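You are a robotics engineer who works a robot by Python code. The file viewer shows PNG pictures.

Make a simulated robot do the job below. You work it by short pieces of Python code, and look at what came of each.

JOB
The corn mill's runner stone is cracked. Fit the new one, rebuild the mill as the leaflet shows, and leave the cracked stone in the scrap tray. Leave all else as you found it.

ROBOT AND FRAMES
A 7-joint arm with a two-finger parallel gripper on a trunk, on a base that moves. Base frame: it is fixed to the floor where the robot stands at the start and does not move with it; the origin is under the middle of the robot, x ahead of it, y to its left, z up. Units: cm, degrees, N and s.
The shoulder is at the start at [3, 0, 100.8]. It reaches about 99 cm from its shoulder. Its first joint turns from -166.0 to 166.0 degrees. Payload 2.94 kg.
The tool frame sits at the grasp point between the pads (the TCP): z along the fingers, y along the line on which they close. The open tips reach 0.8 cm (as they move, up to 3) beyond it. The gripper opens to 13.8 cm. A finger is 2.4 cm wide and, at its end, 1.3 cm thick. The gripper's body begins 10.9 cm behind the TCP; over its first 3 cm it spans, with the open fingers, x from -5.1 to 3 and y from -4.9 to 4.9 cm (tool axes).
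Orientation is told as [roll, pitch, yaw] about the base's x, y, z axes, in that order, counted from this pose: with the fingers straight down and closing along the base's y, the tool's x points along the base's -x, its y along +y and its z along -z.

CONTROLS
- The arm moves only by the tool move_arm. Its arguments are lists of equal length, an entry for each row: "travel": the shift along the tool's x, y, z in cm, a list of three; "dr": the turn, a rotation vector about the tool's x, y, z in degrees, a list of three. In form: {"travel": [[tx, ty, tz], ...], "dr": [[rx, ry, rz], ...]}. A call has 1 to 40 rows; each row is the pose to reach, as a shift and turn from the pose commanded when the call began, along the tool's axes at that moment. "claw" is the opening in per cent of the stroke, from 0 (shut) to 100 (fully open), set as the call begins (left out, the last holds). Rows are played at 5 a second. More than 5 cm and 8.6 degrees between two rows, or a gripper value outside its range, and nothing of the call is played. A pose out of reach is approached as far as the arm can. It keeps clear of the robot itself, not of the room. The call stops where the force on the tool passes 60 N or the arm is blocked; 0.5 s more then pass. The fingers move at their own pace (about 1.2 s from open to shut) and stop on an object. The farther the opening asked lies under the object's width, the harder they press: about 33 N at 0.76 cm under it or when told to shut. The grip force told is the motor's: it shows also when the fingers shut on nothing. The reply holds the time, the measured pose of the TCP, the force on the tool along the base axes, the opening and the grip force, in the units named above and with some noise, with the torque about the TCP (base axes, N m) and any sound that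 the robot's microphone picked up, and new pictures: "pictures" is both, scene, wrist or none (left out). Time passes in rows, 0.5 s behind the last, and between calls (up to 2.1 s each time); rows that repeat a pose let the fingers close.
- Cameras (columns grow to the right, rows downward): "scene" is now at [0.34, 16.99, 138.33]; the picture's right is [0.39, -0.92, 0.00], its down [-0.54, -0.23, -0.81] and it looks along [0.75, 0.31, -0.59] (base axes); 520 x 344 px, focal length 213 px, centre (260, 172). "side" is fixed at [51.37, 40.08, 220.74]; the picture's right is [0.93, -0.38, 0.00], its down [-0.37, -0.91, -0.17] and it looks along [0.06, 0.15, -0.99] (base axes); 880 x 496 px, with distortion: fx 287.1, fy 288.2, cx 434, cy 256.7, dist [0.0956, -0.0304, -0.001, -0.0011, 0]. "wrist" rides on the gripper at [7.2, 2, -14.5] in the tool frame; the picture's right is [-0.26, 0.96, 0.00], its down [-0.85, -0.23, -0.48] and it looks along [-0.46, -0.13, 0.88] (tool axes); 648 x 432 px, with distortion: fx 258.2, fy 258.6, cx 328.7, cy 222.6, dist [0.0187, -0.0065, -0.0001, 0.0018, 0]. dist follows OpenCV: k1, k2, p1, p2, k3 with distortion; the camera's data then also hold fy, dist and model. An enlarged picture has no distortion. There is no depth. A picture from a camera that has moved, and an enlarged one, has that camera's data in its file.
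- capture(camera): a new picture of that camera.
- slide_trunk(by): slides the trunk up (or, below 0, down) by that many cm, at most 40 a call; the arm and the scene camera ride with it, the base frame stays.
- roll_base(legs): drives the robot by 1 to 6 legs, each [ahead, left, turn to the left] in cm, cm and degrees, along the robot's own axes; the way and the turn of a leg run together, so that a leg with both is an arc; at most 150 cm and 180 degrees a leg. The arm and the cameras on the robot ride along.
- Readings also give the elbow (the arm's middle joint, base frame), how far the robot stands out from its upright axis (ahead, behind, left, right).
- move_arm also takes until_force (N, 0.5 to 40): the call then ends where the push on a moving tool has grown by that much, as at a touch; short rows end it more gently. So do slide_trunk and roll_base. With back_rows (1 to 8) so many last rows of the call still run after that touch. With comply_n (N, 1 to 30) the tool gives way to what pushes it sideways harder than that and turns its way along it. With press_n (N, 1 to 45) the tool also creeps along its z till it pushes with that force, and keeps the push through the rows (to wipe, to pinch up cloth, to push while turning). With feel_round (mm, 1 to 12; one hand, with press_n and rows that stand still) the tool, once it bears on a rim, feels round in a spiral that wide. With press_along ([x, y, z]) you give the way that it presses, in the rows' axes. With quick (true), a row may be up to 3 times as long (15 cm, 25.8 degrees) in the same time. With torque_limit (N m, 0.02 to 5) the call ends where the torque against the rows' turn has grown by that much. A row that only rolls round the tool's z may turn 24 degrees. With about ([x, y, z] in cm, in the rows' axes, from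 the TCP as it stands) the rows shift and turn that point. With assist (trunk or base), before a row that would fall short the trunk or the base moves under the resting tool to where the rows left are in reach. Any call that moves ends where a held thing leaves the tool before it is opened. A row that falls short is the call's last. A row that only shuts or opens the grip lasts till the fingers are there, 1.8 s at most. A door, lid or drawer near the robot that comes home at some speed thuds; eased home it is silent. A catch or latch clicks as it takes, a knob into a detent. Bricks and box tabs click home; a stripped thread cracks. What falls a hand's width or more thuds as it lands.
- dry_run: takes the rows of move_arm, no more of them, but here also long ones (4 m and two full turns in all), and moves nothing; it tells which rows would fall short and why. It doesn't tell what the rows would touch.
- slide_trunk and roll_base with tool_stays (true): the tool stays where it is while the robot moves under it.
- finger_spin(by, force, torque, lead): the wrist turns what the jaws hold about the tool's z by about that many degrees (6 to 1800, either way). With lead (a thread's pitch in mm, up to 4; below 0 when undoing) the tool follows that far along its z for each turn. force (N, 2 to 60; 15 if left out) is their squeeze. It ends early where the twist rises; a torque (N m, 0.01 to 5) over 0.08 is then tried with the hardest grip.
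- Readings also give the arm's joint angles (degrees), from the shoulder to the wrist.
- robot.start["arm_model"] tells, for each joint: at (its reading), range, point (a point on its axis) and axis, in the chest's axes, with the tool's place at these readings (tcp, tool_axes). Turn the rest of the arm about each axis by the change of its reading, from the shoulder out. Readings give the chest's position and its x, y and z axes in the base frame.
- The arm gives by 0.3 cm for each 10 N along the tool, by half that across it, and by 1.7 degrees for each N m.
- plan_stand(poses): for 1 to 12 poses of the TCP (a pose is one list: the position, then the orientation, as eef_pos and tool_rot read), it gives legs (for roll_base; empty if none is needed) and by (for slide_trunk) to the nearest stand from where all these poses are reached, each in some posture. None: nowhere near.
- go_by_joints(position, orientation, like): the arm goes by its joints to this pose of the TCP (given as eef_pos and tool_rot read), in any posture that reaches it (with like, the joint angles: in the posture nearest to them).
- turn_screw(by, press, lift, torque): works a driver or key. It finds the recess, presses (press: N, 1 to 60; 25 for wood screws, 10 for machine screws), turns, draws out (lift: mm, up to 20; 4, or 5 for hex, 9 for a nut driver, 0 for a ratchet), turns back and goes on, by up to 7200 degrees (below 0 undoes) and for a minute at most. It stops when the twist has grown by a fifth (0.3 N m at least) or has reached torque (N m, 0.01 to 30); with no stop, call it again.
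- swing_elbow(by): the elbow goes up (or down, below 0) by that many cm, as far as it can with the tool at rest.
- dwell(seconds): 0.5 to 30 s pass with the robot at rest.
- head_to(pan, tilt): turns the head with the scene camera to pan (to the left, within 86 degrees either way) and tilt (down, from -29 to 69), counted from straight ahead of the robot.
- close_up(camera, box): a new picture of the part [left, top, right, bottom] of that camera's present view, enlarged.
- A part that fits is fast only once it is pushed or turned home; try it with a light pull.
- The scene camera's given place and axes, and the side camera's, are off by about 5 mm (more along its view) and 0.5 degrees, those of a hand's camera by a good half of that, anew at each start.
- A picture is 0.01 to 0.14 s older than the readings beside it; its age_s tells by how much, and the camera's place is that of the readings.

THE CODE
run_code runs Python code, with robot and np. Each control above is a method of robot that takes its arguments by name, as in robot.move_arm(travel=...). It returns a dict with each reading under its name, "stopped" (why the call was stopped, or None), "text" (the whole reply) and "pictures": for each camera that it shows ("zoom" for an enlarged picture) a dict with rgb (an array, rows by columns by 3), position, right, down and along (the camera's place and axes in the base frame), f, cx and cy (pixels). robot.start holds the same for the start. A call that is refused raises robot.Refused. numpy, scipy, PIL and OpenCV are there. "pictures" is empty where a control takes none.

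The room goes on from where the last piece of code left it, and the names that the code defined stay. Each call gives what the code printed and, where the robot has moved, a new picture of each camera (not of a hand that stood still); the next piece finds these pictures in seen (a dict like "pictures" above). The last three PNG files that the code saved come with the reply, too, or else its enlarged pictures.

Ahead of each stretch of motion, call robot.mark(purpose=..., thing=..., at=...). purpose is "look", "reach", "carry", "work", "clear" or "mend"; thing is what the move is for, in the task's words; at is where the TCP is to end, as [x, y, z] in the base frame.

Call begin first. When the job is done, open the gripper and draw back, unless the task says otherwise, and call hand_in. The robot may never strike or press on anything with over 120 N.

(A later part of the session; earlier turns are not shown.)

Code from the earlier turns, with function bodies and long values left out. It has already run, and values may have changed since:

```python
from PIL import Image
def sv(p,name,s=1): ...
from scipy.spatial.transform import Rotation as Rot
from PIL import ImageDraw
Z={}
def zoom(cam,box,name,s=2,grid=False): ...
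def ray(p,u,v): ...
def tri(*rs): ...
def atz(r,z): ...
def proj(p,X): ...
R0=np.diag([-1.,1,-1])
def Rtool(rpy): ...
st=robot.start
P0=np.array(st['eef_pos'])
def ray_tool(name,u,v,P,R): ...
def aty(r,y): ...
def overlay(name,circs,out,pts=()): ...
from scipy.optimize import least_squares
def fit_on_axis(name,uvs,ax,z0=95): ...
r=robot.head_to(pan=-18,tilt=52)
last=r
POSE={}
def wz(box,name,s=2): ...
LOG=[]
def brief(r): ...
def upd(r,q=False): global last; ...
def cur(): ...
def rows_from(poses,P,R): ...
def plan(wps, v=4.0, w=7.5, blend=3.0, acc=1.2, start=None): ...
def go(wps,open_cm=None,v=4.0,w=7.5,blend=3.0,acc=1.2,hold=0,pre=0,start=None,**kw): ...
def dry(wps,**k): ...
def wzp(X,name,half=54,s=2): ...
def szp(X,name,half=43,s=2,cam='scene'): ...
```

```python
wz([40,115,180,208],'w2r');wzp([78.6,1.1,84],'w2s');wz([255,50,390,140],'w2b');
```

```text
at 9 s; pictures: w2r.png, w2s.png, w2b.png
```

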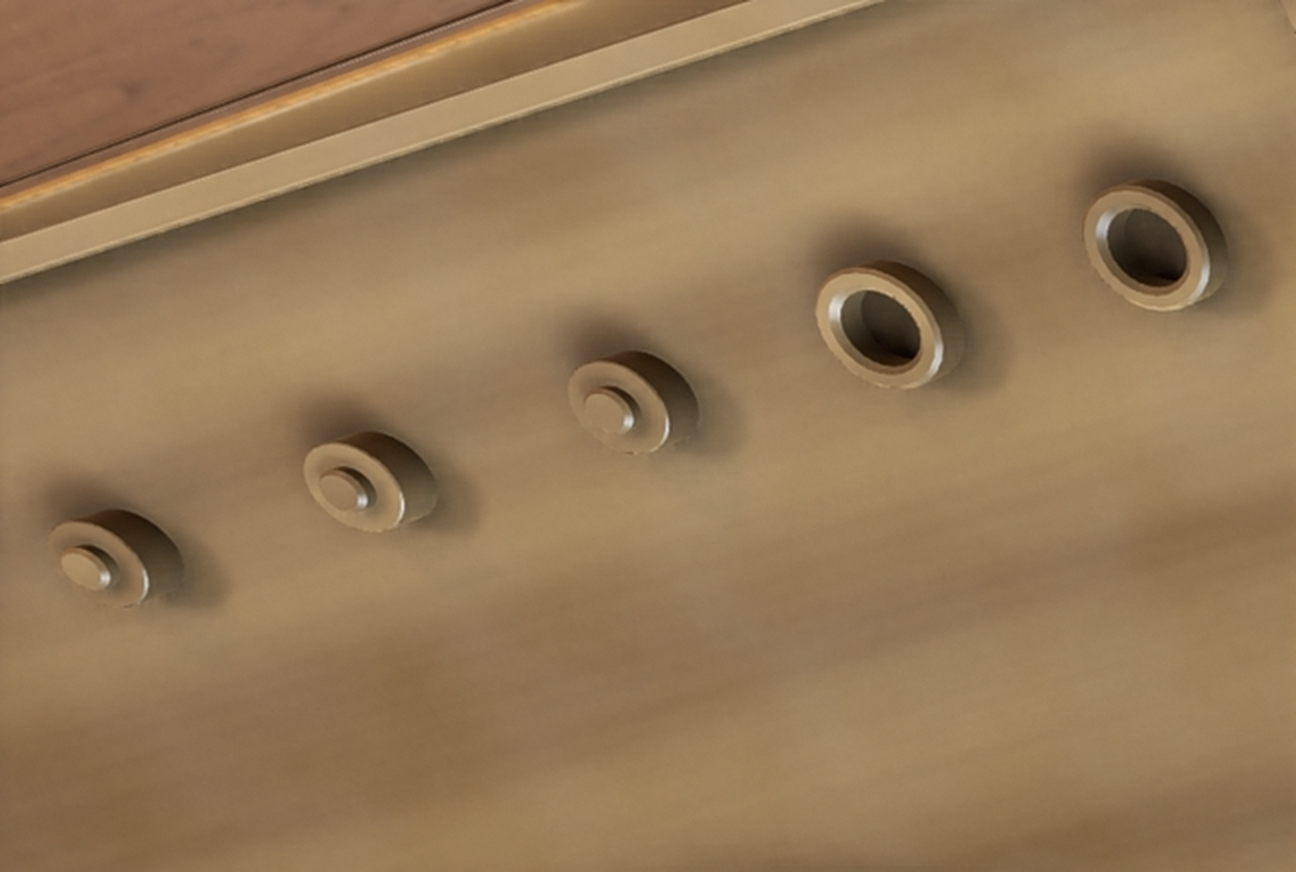

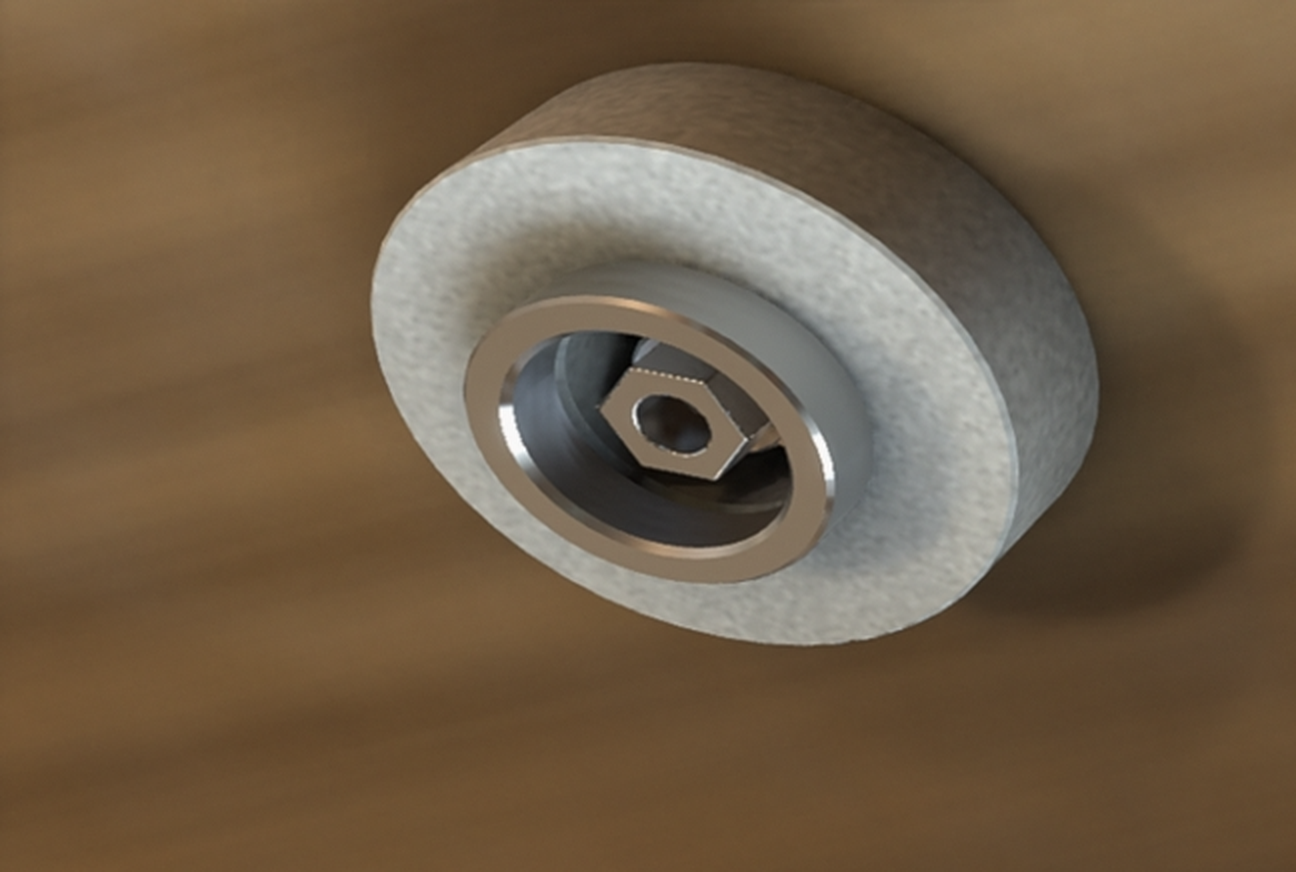

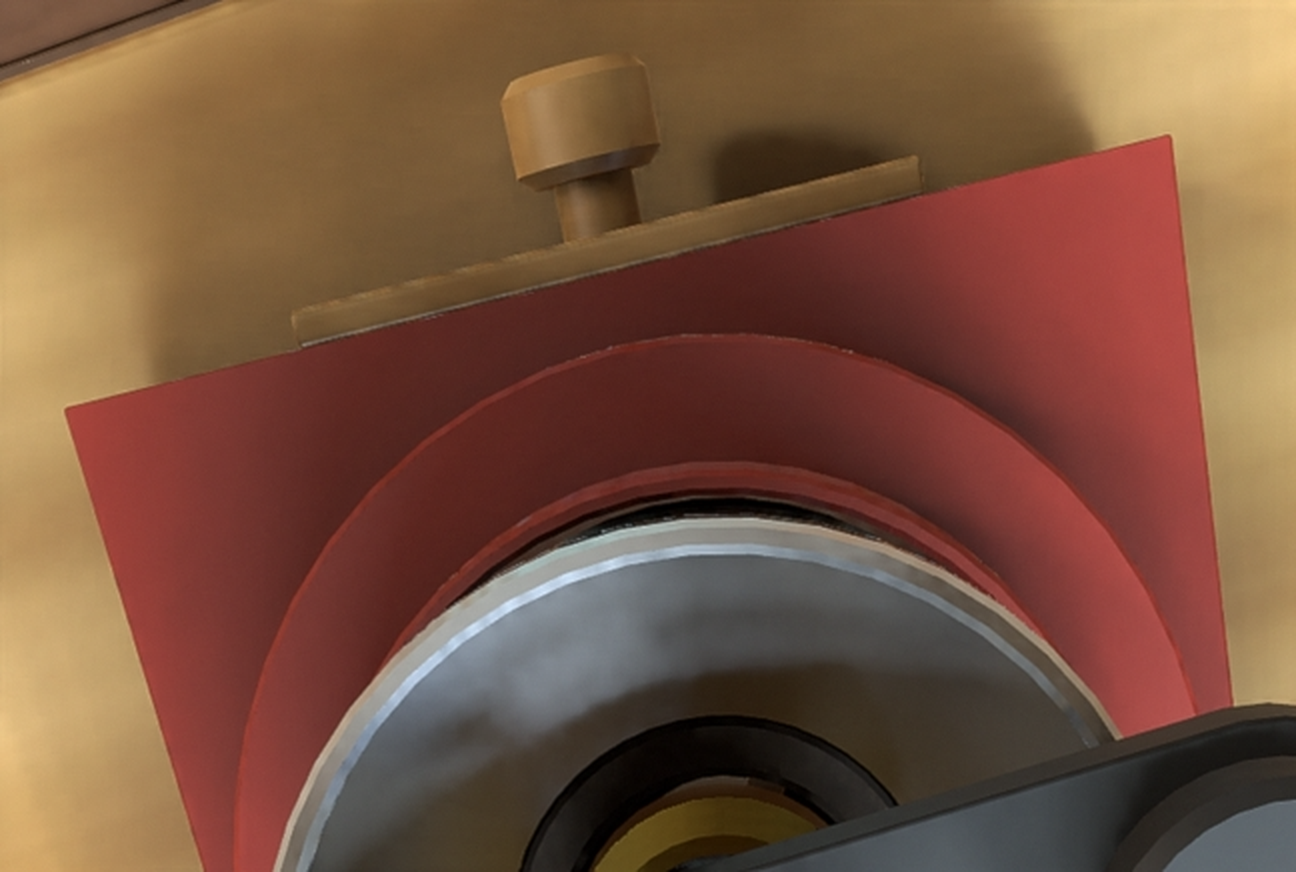

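View /workdir/runs/start0/sB_base.png

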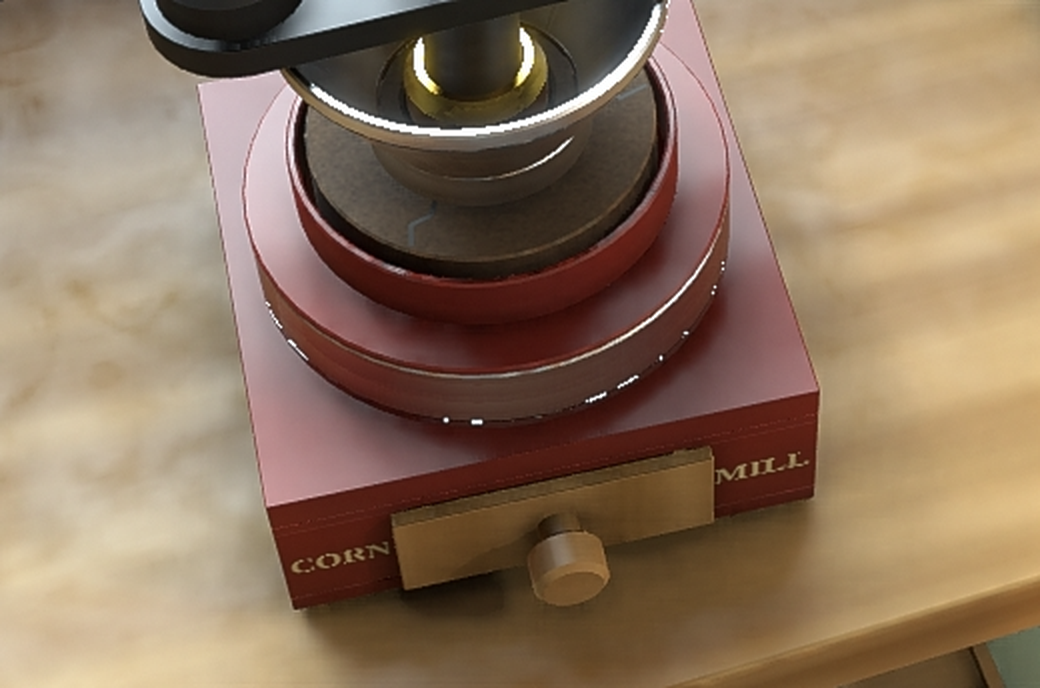

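```python
def ctype(n): return {'w':'wrist','s':'scene','t':'side'}[n[0]]
CAL={k:np.zeros(6) for k in ['wrist','scene','side']}
def corr(p,c):
    M=np.stack([p['right'],p['down'],p['along']],1); M2=M@Rot.from_rotvec(c[:3],degrees=True).as_matrix()
    q=dict(p); q['right'],q['down'],q['along']=M2.T; q['position']=p['position']+M@c[3:]; return q
def C(n): return corr(Z[n],CAL[ctype(n)])
POSE['w0L']=POSE['w0R']=(P0,np.array(st['tool_rot']),13.8)
POSE['sC']=POSE['w2m']
OBS={'cap':[('s1',437,61),('t1',541,311),('w1m',914,673),('w2m',659,389),('sC',516,284)],
'red':[('s1',880,98),('t1',689,513),('w2wide',144,402),('sC',939,213)],
'wt':[('s1',200,203),('t1',458,203),('w1m',1094,441),('w2wide',669,242),('sC',296,464)],
'FL':[('s2',167,413),('t1',303,278),('w2b',1170,134),('sB_base',267,507)],
'FR':[('s2',781,489),('t1',492,543),('w2b',65,409),('sB_base',819,390)],
'BR':[('s2',821,108),('t1',749,350),('sC',771,512)],
'BL':[('s2',297,55),('t1',559,90),('sB_base',198,85),('w2m',1238,373),('sC',270,605)],
'stone':[('s3',539,278),('t2',604,288),('w1s',641,489),('w2s',672,424)],
'r1':[('s4',135,328),('t2',407,268),('w1r',1153,271),('w2r',1148,248)],
'r2':[('s4',324,346),('t2',436,306),('w1r',888,342),('w2r',880,328)],
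'r3':[('s4',518,357),('t2',466,343),('w1r',629,417),('w2r',607,412)],
'r4':[('s4',724,374),('t2',500,385),('w1r',363,488),('w2r',342,491)],
'r5':[('s4',932,393),('t2',532,426),('w1r',105,558),('w2r',85,569)]}
# pad corners: (picture,u,v,x sign,y sign,key of tip reach)
PADS=[('w0L',705,69,1,-1,0),('w0L',798,252,-1,-1,0),('w0R',279,90,1,1,0),('w0R',295,321,-1,1,0),
('w2m',387,498,1,-1,1),('w2m',479,777,-1,-1,1),('w2m',862,377,1,1,1),('sC',435,206,1,1,1),('sC',589,172,1,-1,1)]
def bundle(verbose=True):
    names=list(OBS); X0=[tri(*[ray(C(n),u,v) for n,u,v in OBS[k]])[0] for k in names]
    nk=max(p[5] for p in PADS)+1
    x0=np.r_[np.concatenate([CAL[k] for k in CAL]),[0.8]+[2.9]*(nk-1),1.18,0,np.ravel(X0)]
    def f(x,show=False):
        cal={k:x[6*i:6*i+6] for i,k in enumerate(CAL)}; zt=x[18:18+nk]; hw,dw=x[18+nk:20+nk]; X=x[20+nk:].reshape(-1,3); res=[]; cc={}
        def cam(n):
            if n not in cc: cc[n]=corr(Z[n],cal[ctype(n)])
            return cc[n]
        for k,Xk in zip(names,X):
            for n,u,v in OBS[k]:
                p=cam(n); e=proj(p,Xk)-[u,v]; sg=np.hypot(1.5,0.02*p['f']*p['s']/np.linalg.norm(Xk-p['position'])); res+=list(e/sg)
                if show and np.abs(e/sg).max()>1.5: print('  big',k,n,e.round(1))
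        for n,u,v,sx,sy,key in PADS:
            P,rp,w=POSE[n]; e=proj(cam(n),P+Rtool(rp)@[sx*hw,sy*(w/2+dw),zt[key]])-[u,v]; res+=list(e/5)
            if show: print('  pad',n,e.round(1))
        for k in cal:
            sr,stt=(0.3,0.3) if k=='wrist' else (0.5,0.6)
            res+=list(cal[k][:3]/sr)+list(cal[k][3:]/stt)
        res+=[(zt[0]-0.8)/0.1,(hw-1.18)/0.05,dw/0.08]
        return np.array(res)
    s=least_squares(f,x0); x=s.x
    for i,k in enumerate(CAL): CAL[k]=x[6*i:6*i+6].copy()
    sd=np.sqrt(np.diag(np.linalg.inv(s.jac.T@s.jac)))
    PT={k:v for k,v in zip(names,x[20+nk:].reshape(-1,3))}
    if verbose:
        f(x,True); print({k:v.round(2).tolist() for k,v in CAL.items()},x[18:20+nk].round(2),'rms',np.sqrt(np.mean(s.fun**2)))
        for (k,v),e in zip(PT.items(),sd[20+nk:].reshape(-1,3)): print(k,v.round(2),e.round(2))
    return PT
PT=bundle()
for n in ['w0L','w1m','w2m']:
    P,rp,w=POSE[n];print(Rtool(rp).T@(Z[n]['position']-P),Rtool(rp).T@Z[n]['along'],Rtool(rp).T@Z[n]['right'])
```

```text
big wt s1 [-3.2  0.4]
  big wt sC [2.6 1.3]
  big stone w1s [-2.3 -3. ]
  pad w0L [ 0.8 -5. ]
  pad w0L [ 0.9 -5. ]
  pad w0R [ 5.5 -1. ]
  pad w0R [ 4.8 -0.7]
  pad w2m [-2.3 -1. ]
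  pad w2m [-1.9 -2.3]
  pad w2m [-7.3  1.2]
  pad sC [ 4.1 -4.7]
  pad sC [ 1.6 -1.2]
{'wrist': [-0.19, 0.42, -0.19, -0.2, -0.05, -0.05], 'scene': [-0.16, -0.51, -0.46, 0.57, 0.86, 0.66], 'side': [0.11, -0.11, -0.44, -0.04, 0.06, -1.31]} [ 0.73  3.07  1.19 -0.02] rms 0.6654171422712556
cap [ 56.34  39.   104.35] [0.04 0.03 0.1 ]
red [ 58.97  28.74 104.24] [0.06 0.04 0.11]
wt [54.81 44.82 99.74] [0.04 0.04 0.1 ]
FL [46.64 44.92 85.81] [0.05 0.04 0.11]
FR [50.56 29.39 85.64] [0.06 0.04 0.11]
BR [66.03 33.26 85.69] [0.1  0.05 0.16]
BL [62.2  48.84 85.71] [0.07 0.05 0.15]
stone [79.26  1.06 83.12] [0.09 0.06 0.16]
r1 [58.74 11.23 80.82] [0.08 0.05 0.13]
r2 [60.35  5.91 80.77] [0.08 0.05 0.13]
r3 [61.98  0.61 81.06] [0.09 0.05 0.14]
r4 [63.7  -4.99 81.  ] [0.09 0.05 0.15]
r5 [ 65.43 -10.61  80.93] [0.1  0.06 0.15]
[  7.27438491   1.82       -14.68271855] [-0.45866533 -0.1256      0.87970186] [-0.26229838  0.965       0.0011578 ]
[  7.2668382    1.87675074 -14.43600253] [-0.45879523 -0.12557306  0.87962259] [-2.63983824e-01  9.64513984e-01  7.73476409e-05]
[  7.34279781   1.91084271 -14.56389373] [-0.45914963 -0.1258039   0.87948174] [-0.26230213  0.96497116  0.00112639]
at 9 s; pictures: none, as the robot has not moved
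```

```python
print(Z['w2m']['position']-Z['w1m']['position'])
def camM(p):
    M=np.stack([p['right'],p['down'],p['along']],1); U,_,Vt=np.linalg.svd(M); return U@Vt
MC=Rot.from_matrix([Rtool(POSE[n][1]).T@camM(Z[n]) for n in ['w0L','w1m','w2m']]).mean().as_matrix()
OC=np.array([7.22,1.96,-14.52])
def toolpose(p):
    R=camM(p)@MC.T; return p['position']-R@OC, Rot.from_matrix(R@R0).as_euler('xyz',degrees=True)
for n in list(POSE):
    if n[0]=='w': POSE[n]=(*toolpose(Z[n]),POSE[n][2])
POSE['sC']=POSE['w2m']
for n in ['w0L','w1m','w2m']: print(POSE[n])
PT=bundle()
def fit_on_axis(obs,ax,z0,r0=1.5):
    rs=[ray(C(n),u,v) for n,uvs in obs for u,v in uvs]
    f=lambda q:[np.linalg.norm(atz(r,q[0])[:2]-ax)-q[1] for r in rs]
    s=least_squares(f,[z0,r0]); return s.x.round(2),float(np.abs(s.fun).max().round(2))
def overlay(name,circs,out,pts=(),n=48):
    p=C(name); im=Image.fromarray(p['rgb']); s=p['s']; im=im.resize((int(im.width*s),int(im.height*s)),Image.LANCZOS); d=ImageDraw.Draw(im)
    a=np.linspace(0,2*np.pi,n+1); cols=[(0,255,0),(255,0,255),(0,255,255),(255,60,60)]
    for i,c in enumerate(circs):
        x,y,z,r=c[:4]; uv=proj(p,np.stack([x+r*np.cos(a),y+r*np.sin(a),z+0*a],1))
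        for q in uv: d.ellipse([q[0]-1,q[1]-1,q[0]+1,q[1]+1],fill=cols[i%4])
    for X in pts:
        q=proj(p,X); d.line([q[0]-6,q[1],q[0]+6,q[1]],fill=(255,255,0)); d.line([q[0],q[1]-6,q[0],q[1]+6],fill=(255,255,0))
    im.save(out+'.png')
ax=PT['cap'][:2].copy()
for nm,z0,r0,obs in [('cap shoulder',104,.75,[('w1m',[(813,685),(905,597),(850,622),(862,727),(967,640)]),('w2m',[(569,385),(750,385),(660,464)])]),
 ('cap bottom',102.6,.72,[('w1m',[(731,645),(770,589),(830,565)]),('w2m',[(660,252)])]),
 ('nut top',102.2,1.85,[('w1m',[(588,640),(622,563),(701,493),(591,703),(640,742)]),('w2m',[(464,252),(464,357),(856,272),(699,497),(597,492),(722,121),(615,115)])]),
 ('nut bot',101,1.85,[('w1m',[(525,603),(557,528),(634,462),(728,434),(528,669)]),('w2m',[(615,89),(720,96)])]),
 ('up washer',100.7,1.4,[('w1m',[(501,595),(545,505),(610,457)])]),
 ('low washer top',99,1.4,[('w1m',[(415,545),(460,458),(530,413),(590,404),(440,600)]),('w2m',[(655,69)])]),
 ('low washer bot',98.7,1.4,[('w1m',[(403,540),(430,472)])]),
 ('spacer bot',99,1.2,[('w1m',[(439,545),(470,475),(530,430),(590,419),(460,596)])]),
 ('hopper rim',96.7,5.5,[('w1m',[(280,820),(450,790),(842,215)]),('w2m',[(660,609),(283,428),(1092,320),(172,130)]),('w2b',[(720,514)])]),
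 ]: print(nm,fit_on_axis(obs,ax,z0,r0))
```

```text
[ 2.24 28.64 -4.46]
(array([ 35.22248194, -22.85982872, 103.78117762]), array([-0.01683749, -0.08400267,  0.03511372]), 13.8)
(array([ 54.27778476,  10.208118  , 115.78516443]), array([-0.05866967, -0.10416275, 16.83252641]), 13.8)
(array([ 56.46131474,  38.86656695, 111.29635021]), array([ 0.07562408,  0.08802756, 16.83234488]), 3.55)
  big wt s1 [-3.4  0.4]
  big wt sC [2.8 1.5]
  big FL sB_base [ 2.5 -0.6]
  big stone w1s [-2.5 -3.3]
  pad w0L [-3.2 -3.4]
  pad w0L [-3.  -4.2]
  pad w0R [ 1.2 -0. ]
  pad w0R [ 0.7 -0.7]
  pad w2m [-0.1 -2.6]
  pad w2m [ 0.7 -2.4]
  pad w2m [-1.6 -1.6]
  pad sC [ 2.5 -7.3]
  pad sC [ 0.2 -3.9]
{'wrist': [-0.24, 0.45, -0.19, -0.31, -0.02, -0.17], 'scene': [-0.16, -0.5, -0.45, 0.65, 0.77, 0.58], 'side': [0.12, -0.08, -0.46, -0.08, 0.16, -1.4]} [ 0.74  2.83  1.18 -0.02] rms 0.6794650228937111
cap [ 56.33  38.89 104.49] [0.04 0.03 0.1 ]
red [ 58.96  28.64 104.38] [0.06 0.04 0.11]
wt [54.8  44.71 99.88] [0.04 0.04 0.1 ]
FL [46.65 44.81 85.96] [0.05 0.04 0.11]
FR [50.57 29.3  85.78] [0.06 0.04 0.11]
BR [66.03 33.16 85.83] [0.1  0.05 0.16]
BL [62.2  48.74 85.86] [0.07 0.05 0.15]
stone [79.28  0.96 83.24] [0.09 0.06 0.16]
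r1 [58.75 11.13 80.94] [0.08 0.05 0.13]
r2 [60.37  5.82 80.89] [0.08 0.05 0.13]
r3 [62.    0.52 81.17] [0.09 0.05 0.14]
r4 [63.72 -5.09 81.11] [0.09 0.05 0.15]
r5 [ 65.45 -10.71  81.04] [0.1  0.06 0.15]
cap shoulder (array([104.15,   0.82]), 0.03)
cap bottom (array([102.98,   0.77]), 0.01)
nut top (array([102.28,   1.9 ]), 0.04)
nut bot (array([101.11,   1.84]), 0.05)
up washer (array([100.44,   1.57]), 0.0)
low washer top (array([98.71,  1.47]), 0.04)
low washer bot (array([98.39,  1.39]), 0.0)
spacer bot (array([98.89,  1.32]), 0.05)
hopper rim (array([97.  ,  5.41]), 0.09)
at 9 s; pictures: none, as the robot has not moved
```

```python
def upd(r,q=False):
    global last,ME; last=r
    p=robot.capture(camera='wrist')['pictures']['wrist']; ME=np.r_[toolpose(p)]
    LOG.append({**{k:v for k,v in r.items() if k!='pictures'},'me':ME.copy()})
    if not q: brief(r); print('   me',ME.round(2))
    return r
upd(last,True)
def wz(box,name,s=2):
    p=zoom('wrist',box,name,s); POSE[name]=(*toolpose(p),last['gripper_width']); return p
def go(wps,open_cm=None,v=4.0,w=7.5,blend=3.0,acc=1.2,hold=0,pre=0,start=None,**kw):
    tr,dr=plan(wps,v,w,blend,acc,ME if start is None else start)
    tr=[[0,0,0]]*pre+tr+[tr[-1]]*hold; dr=[[0,0,0]]*pre+dr+[dr[-1]]*hold
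    if open_cm is not None: kw['claw']=float(np.clip(open_cm/13.8*100,0,100))
    return upd(robot.move_arm(travel=tr,dr=dr,**kw))
def grip(cm,n=1,**kw): return upd(robot.move_arm(travel=[[0,0,0]]*n,dr=[[0,0,0]]*n,claw=float(np.clip(cm/13.8*100,0,100)),**kw))
robot.mark(purpose='reach',thing='black cap on the spindle',at=[ax[0],ax[1],105.95])
go([[ax[0],ax[1],105.95,17]],open_cm=2.6,acc=0.8)
wzp([*ax,104],'w3');szp([*ax,104],'s3c');POSE['s3c']=POSE['w3']
overlay('w3',[[*ax,104.49,.47],[*ax,104.15,.8],[*ax,102.28,1.9]],'o1',[[*ME[:2],104.49]])
for i in range(3): print(robot.capture(camera='wrist')['pictures']['wrist']['position'])
```

```text
t 10.2 pos [56.19, 39.06, 106.09] rot [0.1, 0.0, 16.8] F [0.2, 0.5, 1.1] T [0.0, 0.01, 0.02] w 2.56 gf 0.1 stop None
   > joints allow a turn about the tool's z of: [170.0, -230.0]
   me [5.6210e+01 3.9090e+01 1.0598e+02 1.0000e-02 4.0000e-02 1.6820e+01]
[ 48.74  38.88 120.51]
[ 48.74  38.88 120.51]
[ 48.74  38.88 120.51]
at 10 s; pictures: scene, wrist, side, w3.png, s3c.png, o1.png
```

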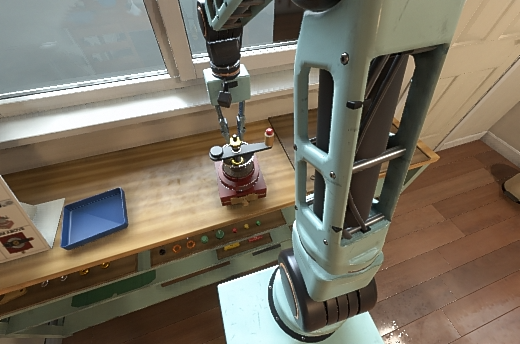

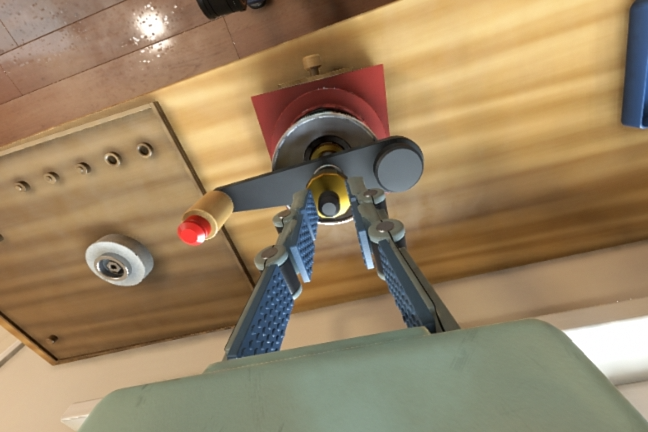

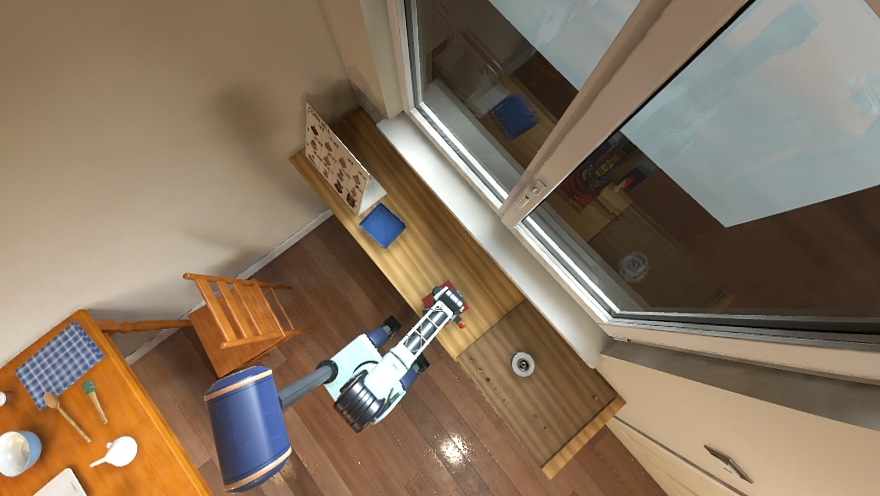

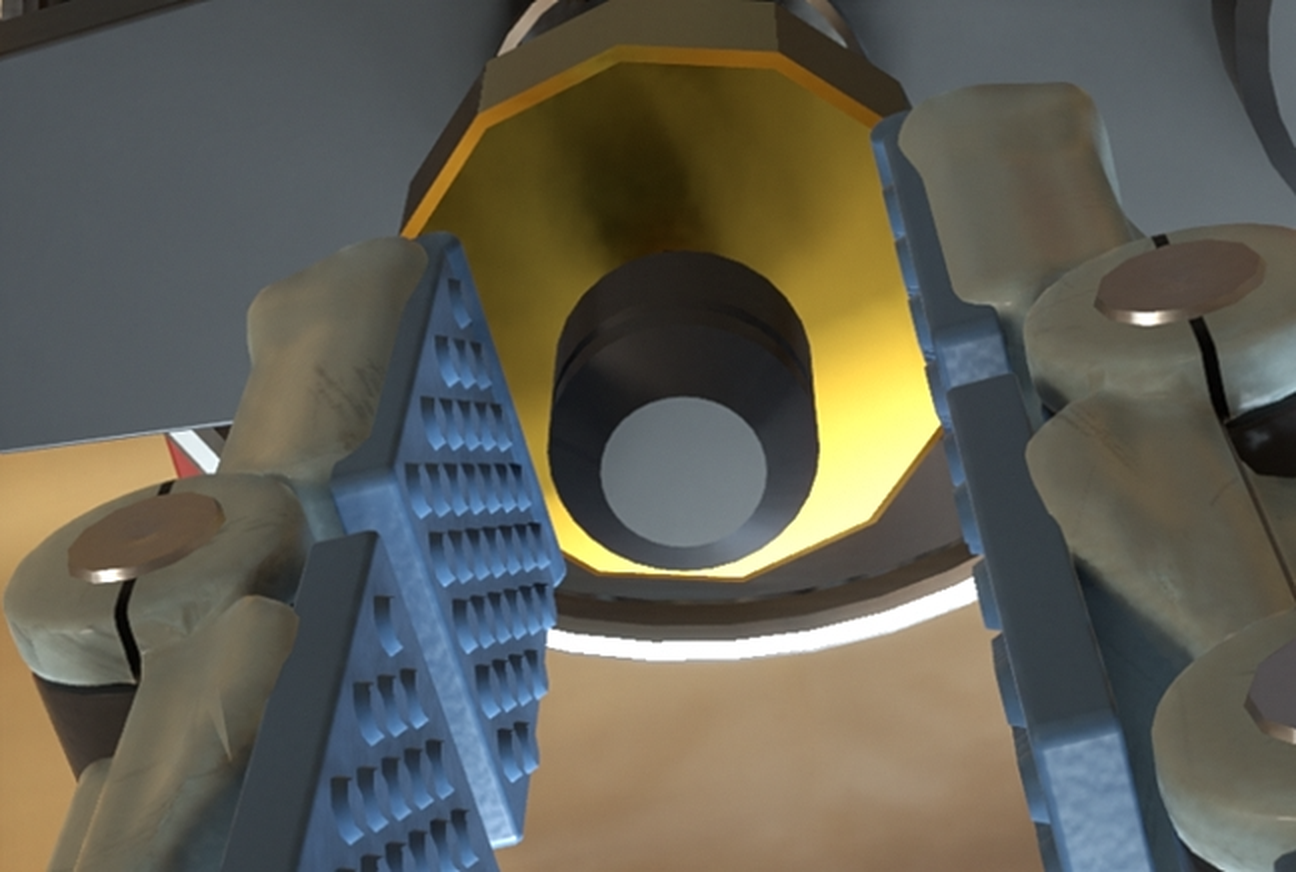

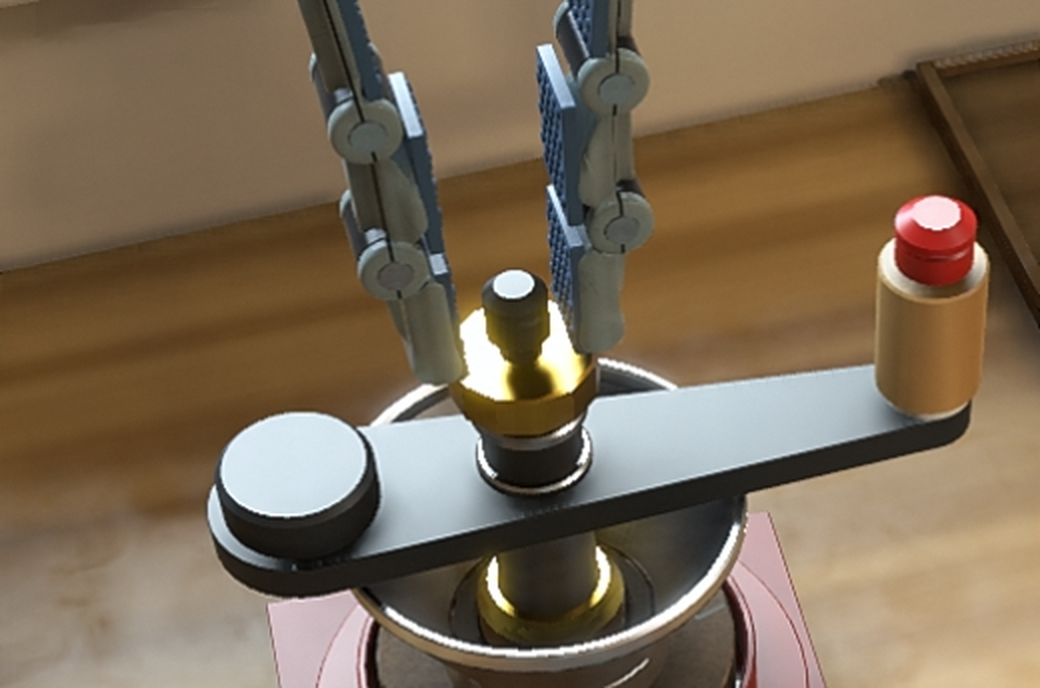

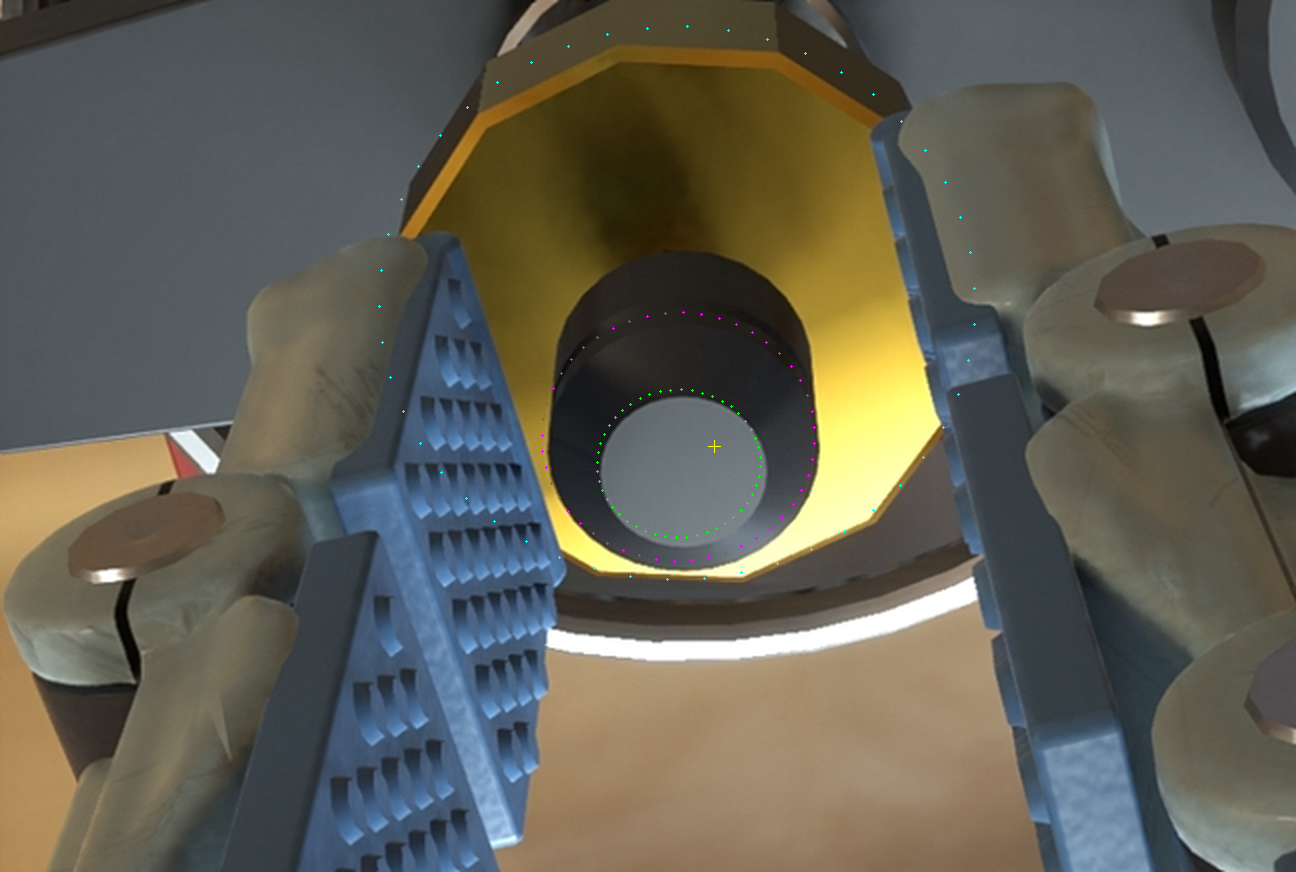

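```python
np.set_printoptions(suppress=True,precision=2)
OBS['cap']+=[('w3',683,472),('s3c',514,284)];OBS['red']+=[('s3c',936,213)]
PADS+=[('w3',456,233,1,-1,2),('w3',566,574,-1,-1,2),('w3',870,129,1,1,2),('s3c',468,377,1,1,2),('s3c',571,349,1,-1,2)]
PT=bundle();ax=PT['cap'][:2].copy()
print(last['chest position'],last['robot x, y, heading'])
go([[ax[0],ax[1],105.95,17]],open_cm=2.0,hold=1)
print(last['chest position'],last['robot x, y, heading'])
```

```text
big wt s1 [-3.3  0.3]
  big wt sC [2.7 1.5]
  big stone w1s [-2.5 -3.7]
  pad w0L [-3.  -3.6]
  pad w0L [-2.4 -4.1]
  pad w0R [1.4 0.1]
  pad w0R [ 0.7 -0.1]
  pad w2m [-0.7 -2.4]
  pad w2m [ 0.4 -1.5]
  pad w2m [-0.4 -1.7]
  pad sC [ 2.1 -6. ]
  pad sC [ 0.4 -2.7]
  pad w3 [ 1.2 -0.1]
  pad w3 [-0.4 -1.3]
  pad w3 [-0.3 -0.4]
  pad s3c [ 3.1 -5.6]
  pad s3c [2.4 0.4]
{'wrist': [-0.34, 0.49, -0.19, -0.33, -0.05, -0.19], 'scene': [-0.09, -0.53, -0.44, 0.68, 0.82, 0.57], 'side': [0.15, -0.04, -0.49, -0.18, 0.23, -1.4]} [ 0.75  2.82  2.75  1.19 -0.01] rms 0.6710287822286175
cap [ 56.33  38.9  104.53] [0.03 0.02 0.1 ]
red [ 58.96  28.65 104.41] [0.06 0.03 0.11]
wt [54.8  44.71 99.93] [0.04 0.04 0.1 ]
FL [46.67 44.82 85.99] [0.05 0.04 0.11]
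FR [50.6  29.31 85.8 ] [0.06 0.04 0.11]
BR [66.05 33.17 85.88] [0.1  0.05 0.15]
BL [62.22 48.75 85.92] [0.07 0.05 0.15]
stone [79.33  0.99 83.26] [0.09 0.05 0.15]
r1 [58.8  11.16 80.95] [0.07 0.05 0.12]
r2 [60.42  5.84 80.89] [0.08 0.05 0.13]
r3 [62.05  0.54 81.17] [0.08 0.05 0.13]
r4 [63.78 -5.07 81.11] [0.09 0.05 0.14]
r5 [ 65.51 -10.69  81.03] [0.09 0.05 0.15]
[13.91, 22.01, 112.74] [13.83, 22.13, 16.8]
t 10.9 pos [56.56, 38.91, 105.98] rot [0.0, 0.1, 17.3] F [-0.1, 0.3, -1.0] T [0.03, 0.03, 0.01] w 2.06 gf 0.1 stop None
   > joints allow a turn about the tool's z of: [170.0, -230.0]
   me [ 56.43  39.   105.84  -0.02   0.01  17.31]
[13.92, 22.01, 112.74] [13.83, 22.13, 16.8]
at 11 s; pictures: scene, wrist, side
```

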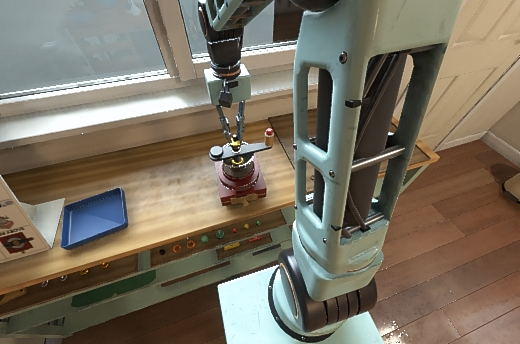

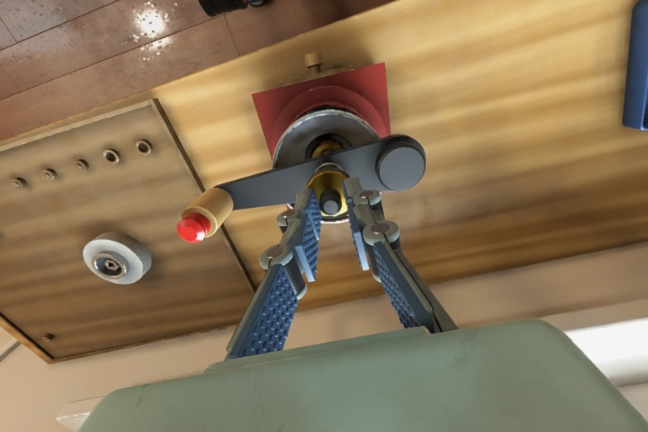

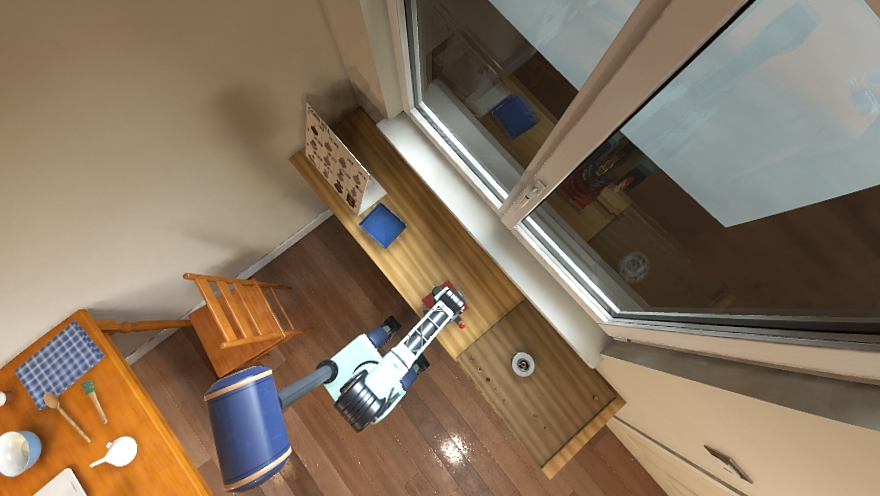

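```python
wzp([*ax,104],'w4');overlay('w4',[[*ax,104.53,.47],[*ax,104.2,.8]],'o1',[[*ME[:2],104.53]])
grip(0.6)
robot.mark(purpose='work',thing='black cap on the spindle',at=[ax[0],ax[1],106.5])
n=6
upd(robot.move_arm(travel=[[0,0,-0.1*(i+1)] for i in range(n)],dr=[[0,0,0]]*n,until_force=12))
wzp([*ax,104],'w5');szp([*ax,102],'s5c');
```

```text
t 11.7 pos [56.57, 38.87, 105.97] rot [0.0, 0.1, 17.3] F [0.6, -1.1, -0.7] T [-0.01, 0.01, 0.02] w 1.59 gf 32.8 stop None
   > mean force: [0.13, -0.19, -0.31]
   > joints allow a turn about the tool's z of: [170.0, -230.0]
   me [ 56.44  38.96 105.83  -0.05   0.02  17.29]
t 13.3 pos [56.53, 38.85, 106.67] rot [0.0, 0.1, 17.3] F [-0.4, -0.3, 0.0] T [-0.01, 0.01, -0.02] w 1.59 gf 32.7 stop None
   > joints allow a turn about the tool's z of: [170.0, -180.0]
   > heard: pop
   me [ 56.5   38.92 106.66   0.08   0.06  17.36]
at 13 s; pictures: scene, wrist, side, o1.png, w5.png, s5c.png
```

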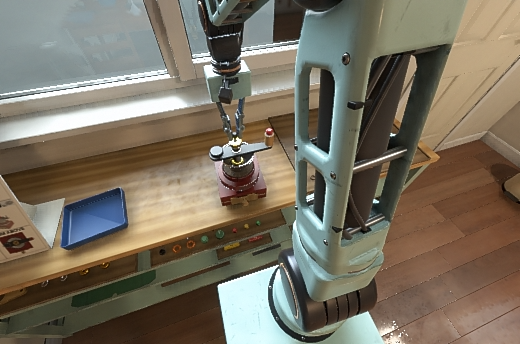

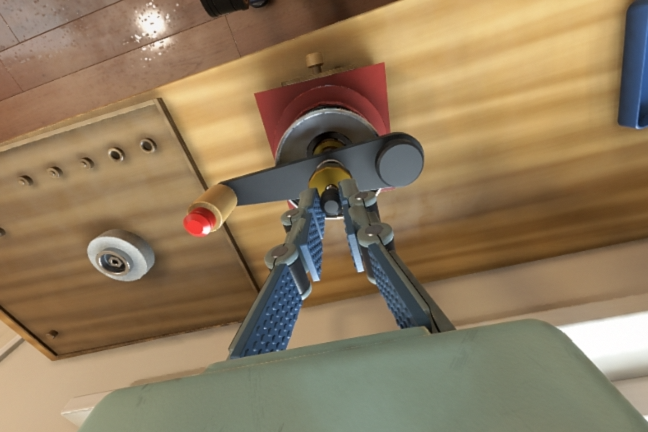

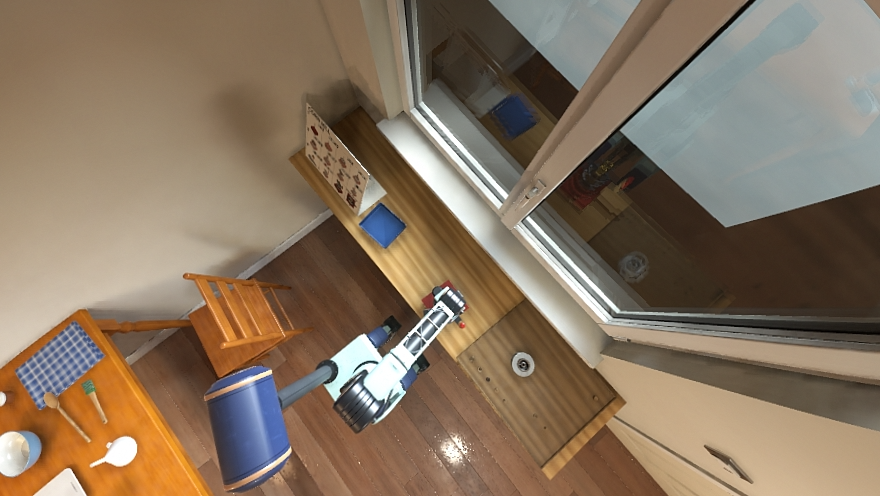

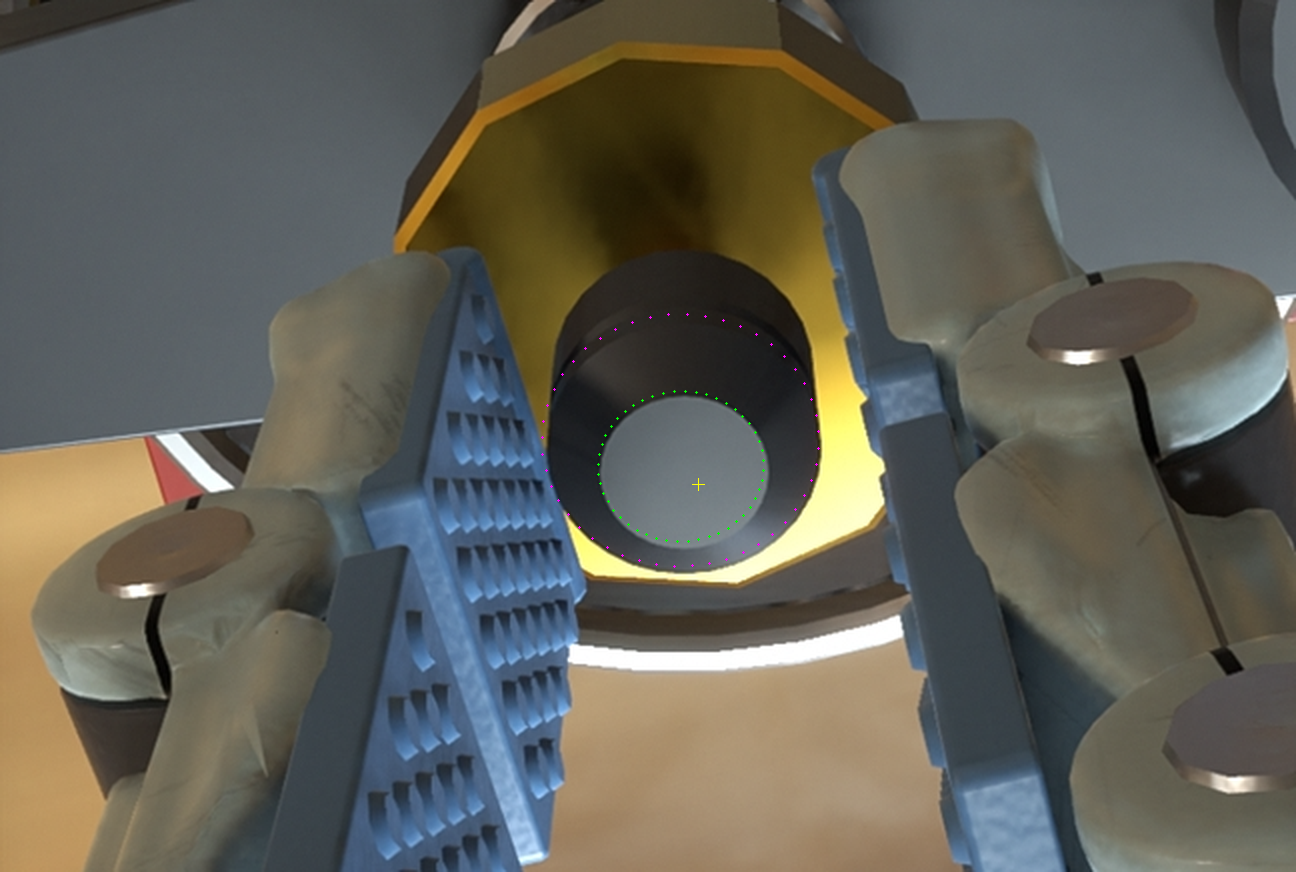

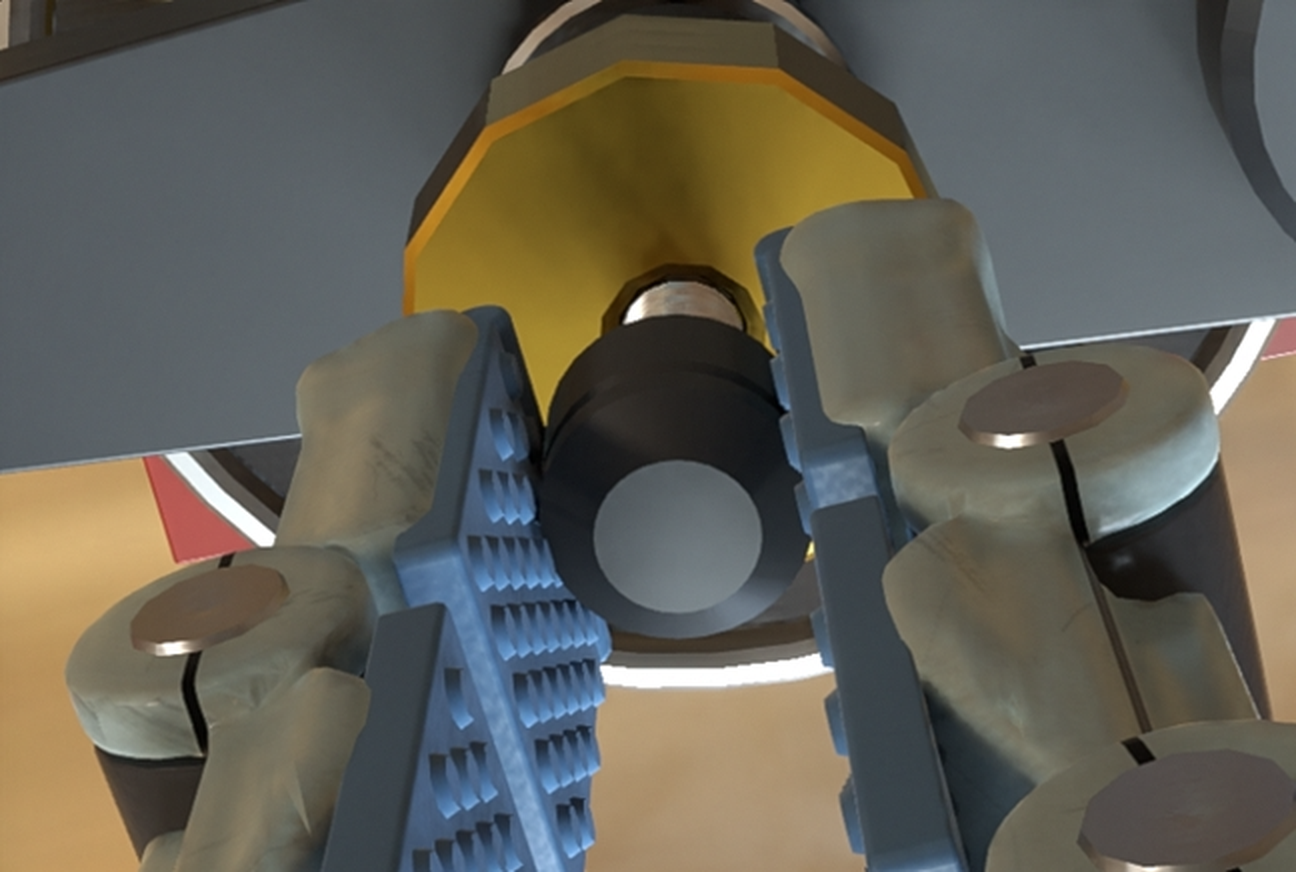

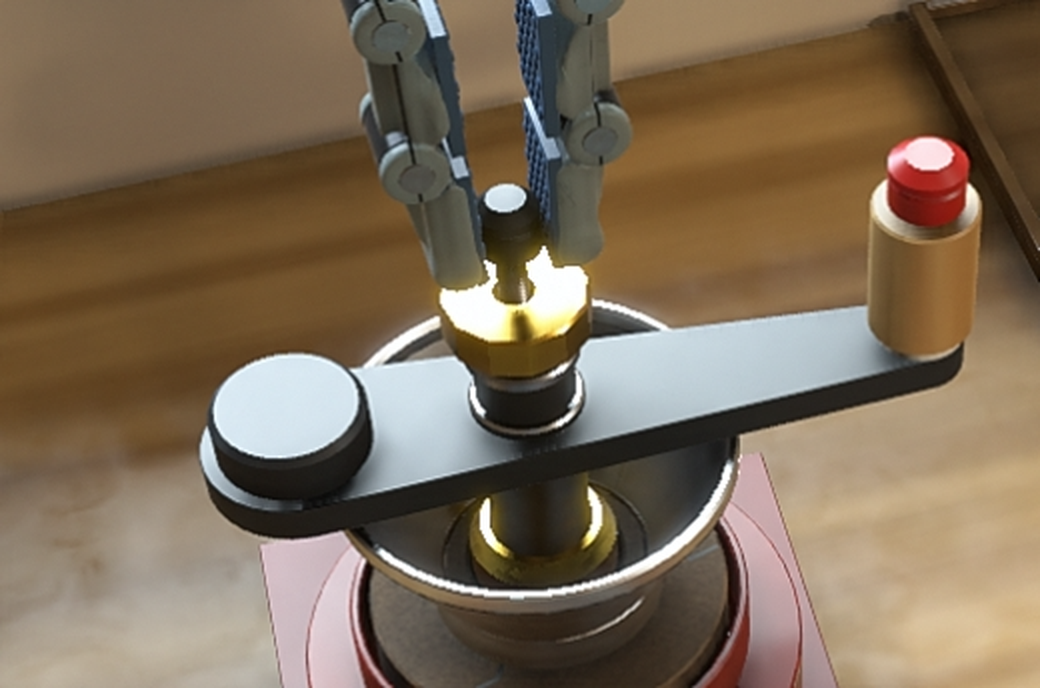

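```python
CAP_GRIP=LOG[-2]['me'].copy()
capxy=[64.5,12.0]
robot.mark(purpose='carry',thing='black cap',at=[*capxy,83.0])
go([[ME[0],ME[1],111,17],[62.5,18.5,110,17],[*capxy,100,17],[*capxy,84.2,17]],blend=[2.2,5,5])
wzp([*capxy,81],'w6',half=90);wzp(PT['r2'],'w6r',half=100);
```

```text
t 17.1 pos [64.47, 11.87, 84.2] rot [0.1, 0.0, 16.7] F [0.1, 1.3, 0.1] T [-0.01, 0.02, -0.02] w 1.59 gf 32.9 stop None
   > joints allow a turn about the tool's z of: [250.0, -190.0]
   me [64.26 11.83 84.27 -0.09  0.01 16.85]
at 17 s; pictures: scene, wrist, side, w6.png, w6r.png
```

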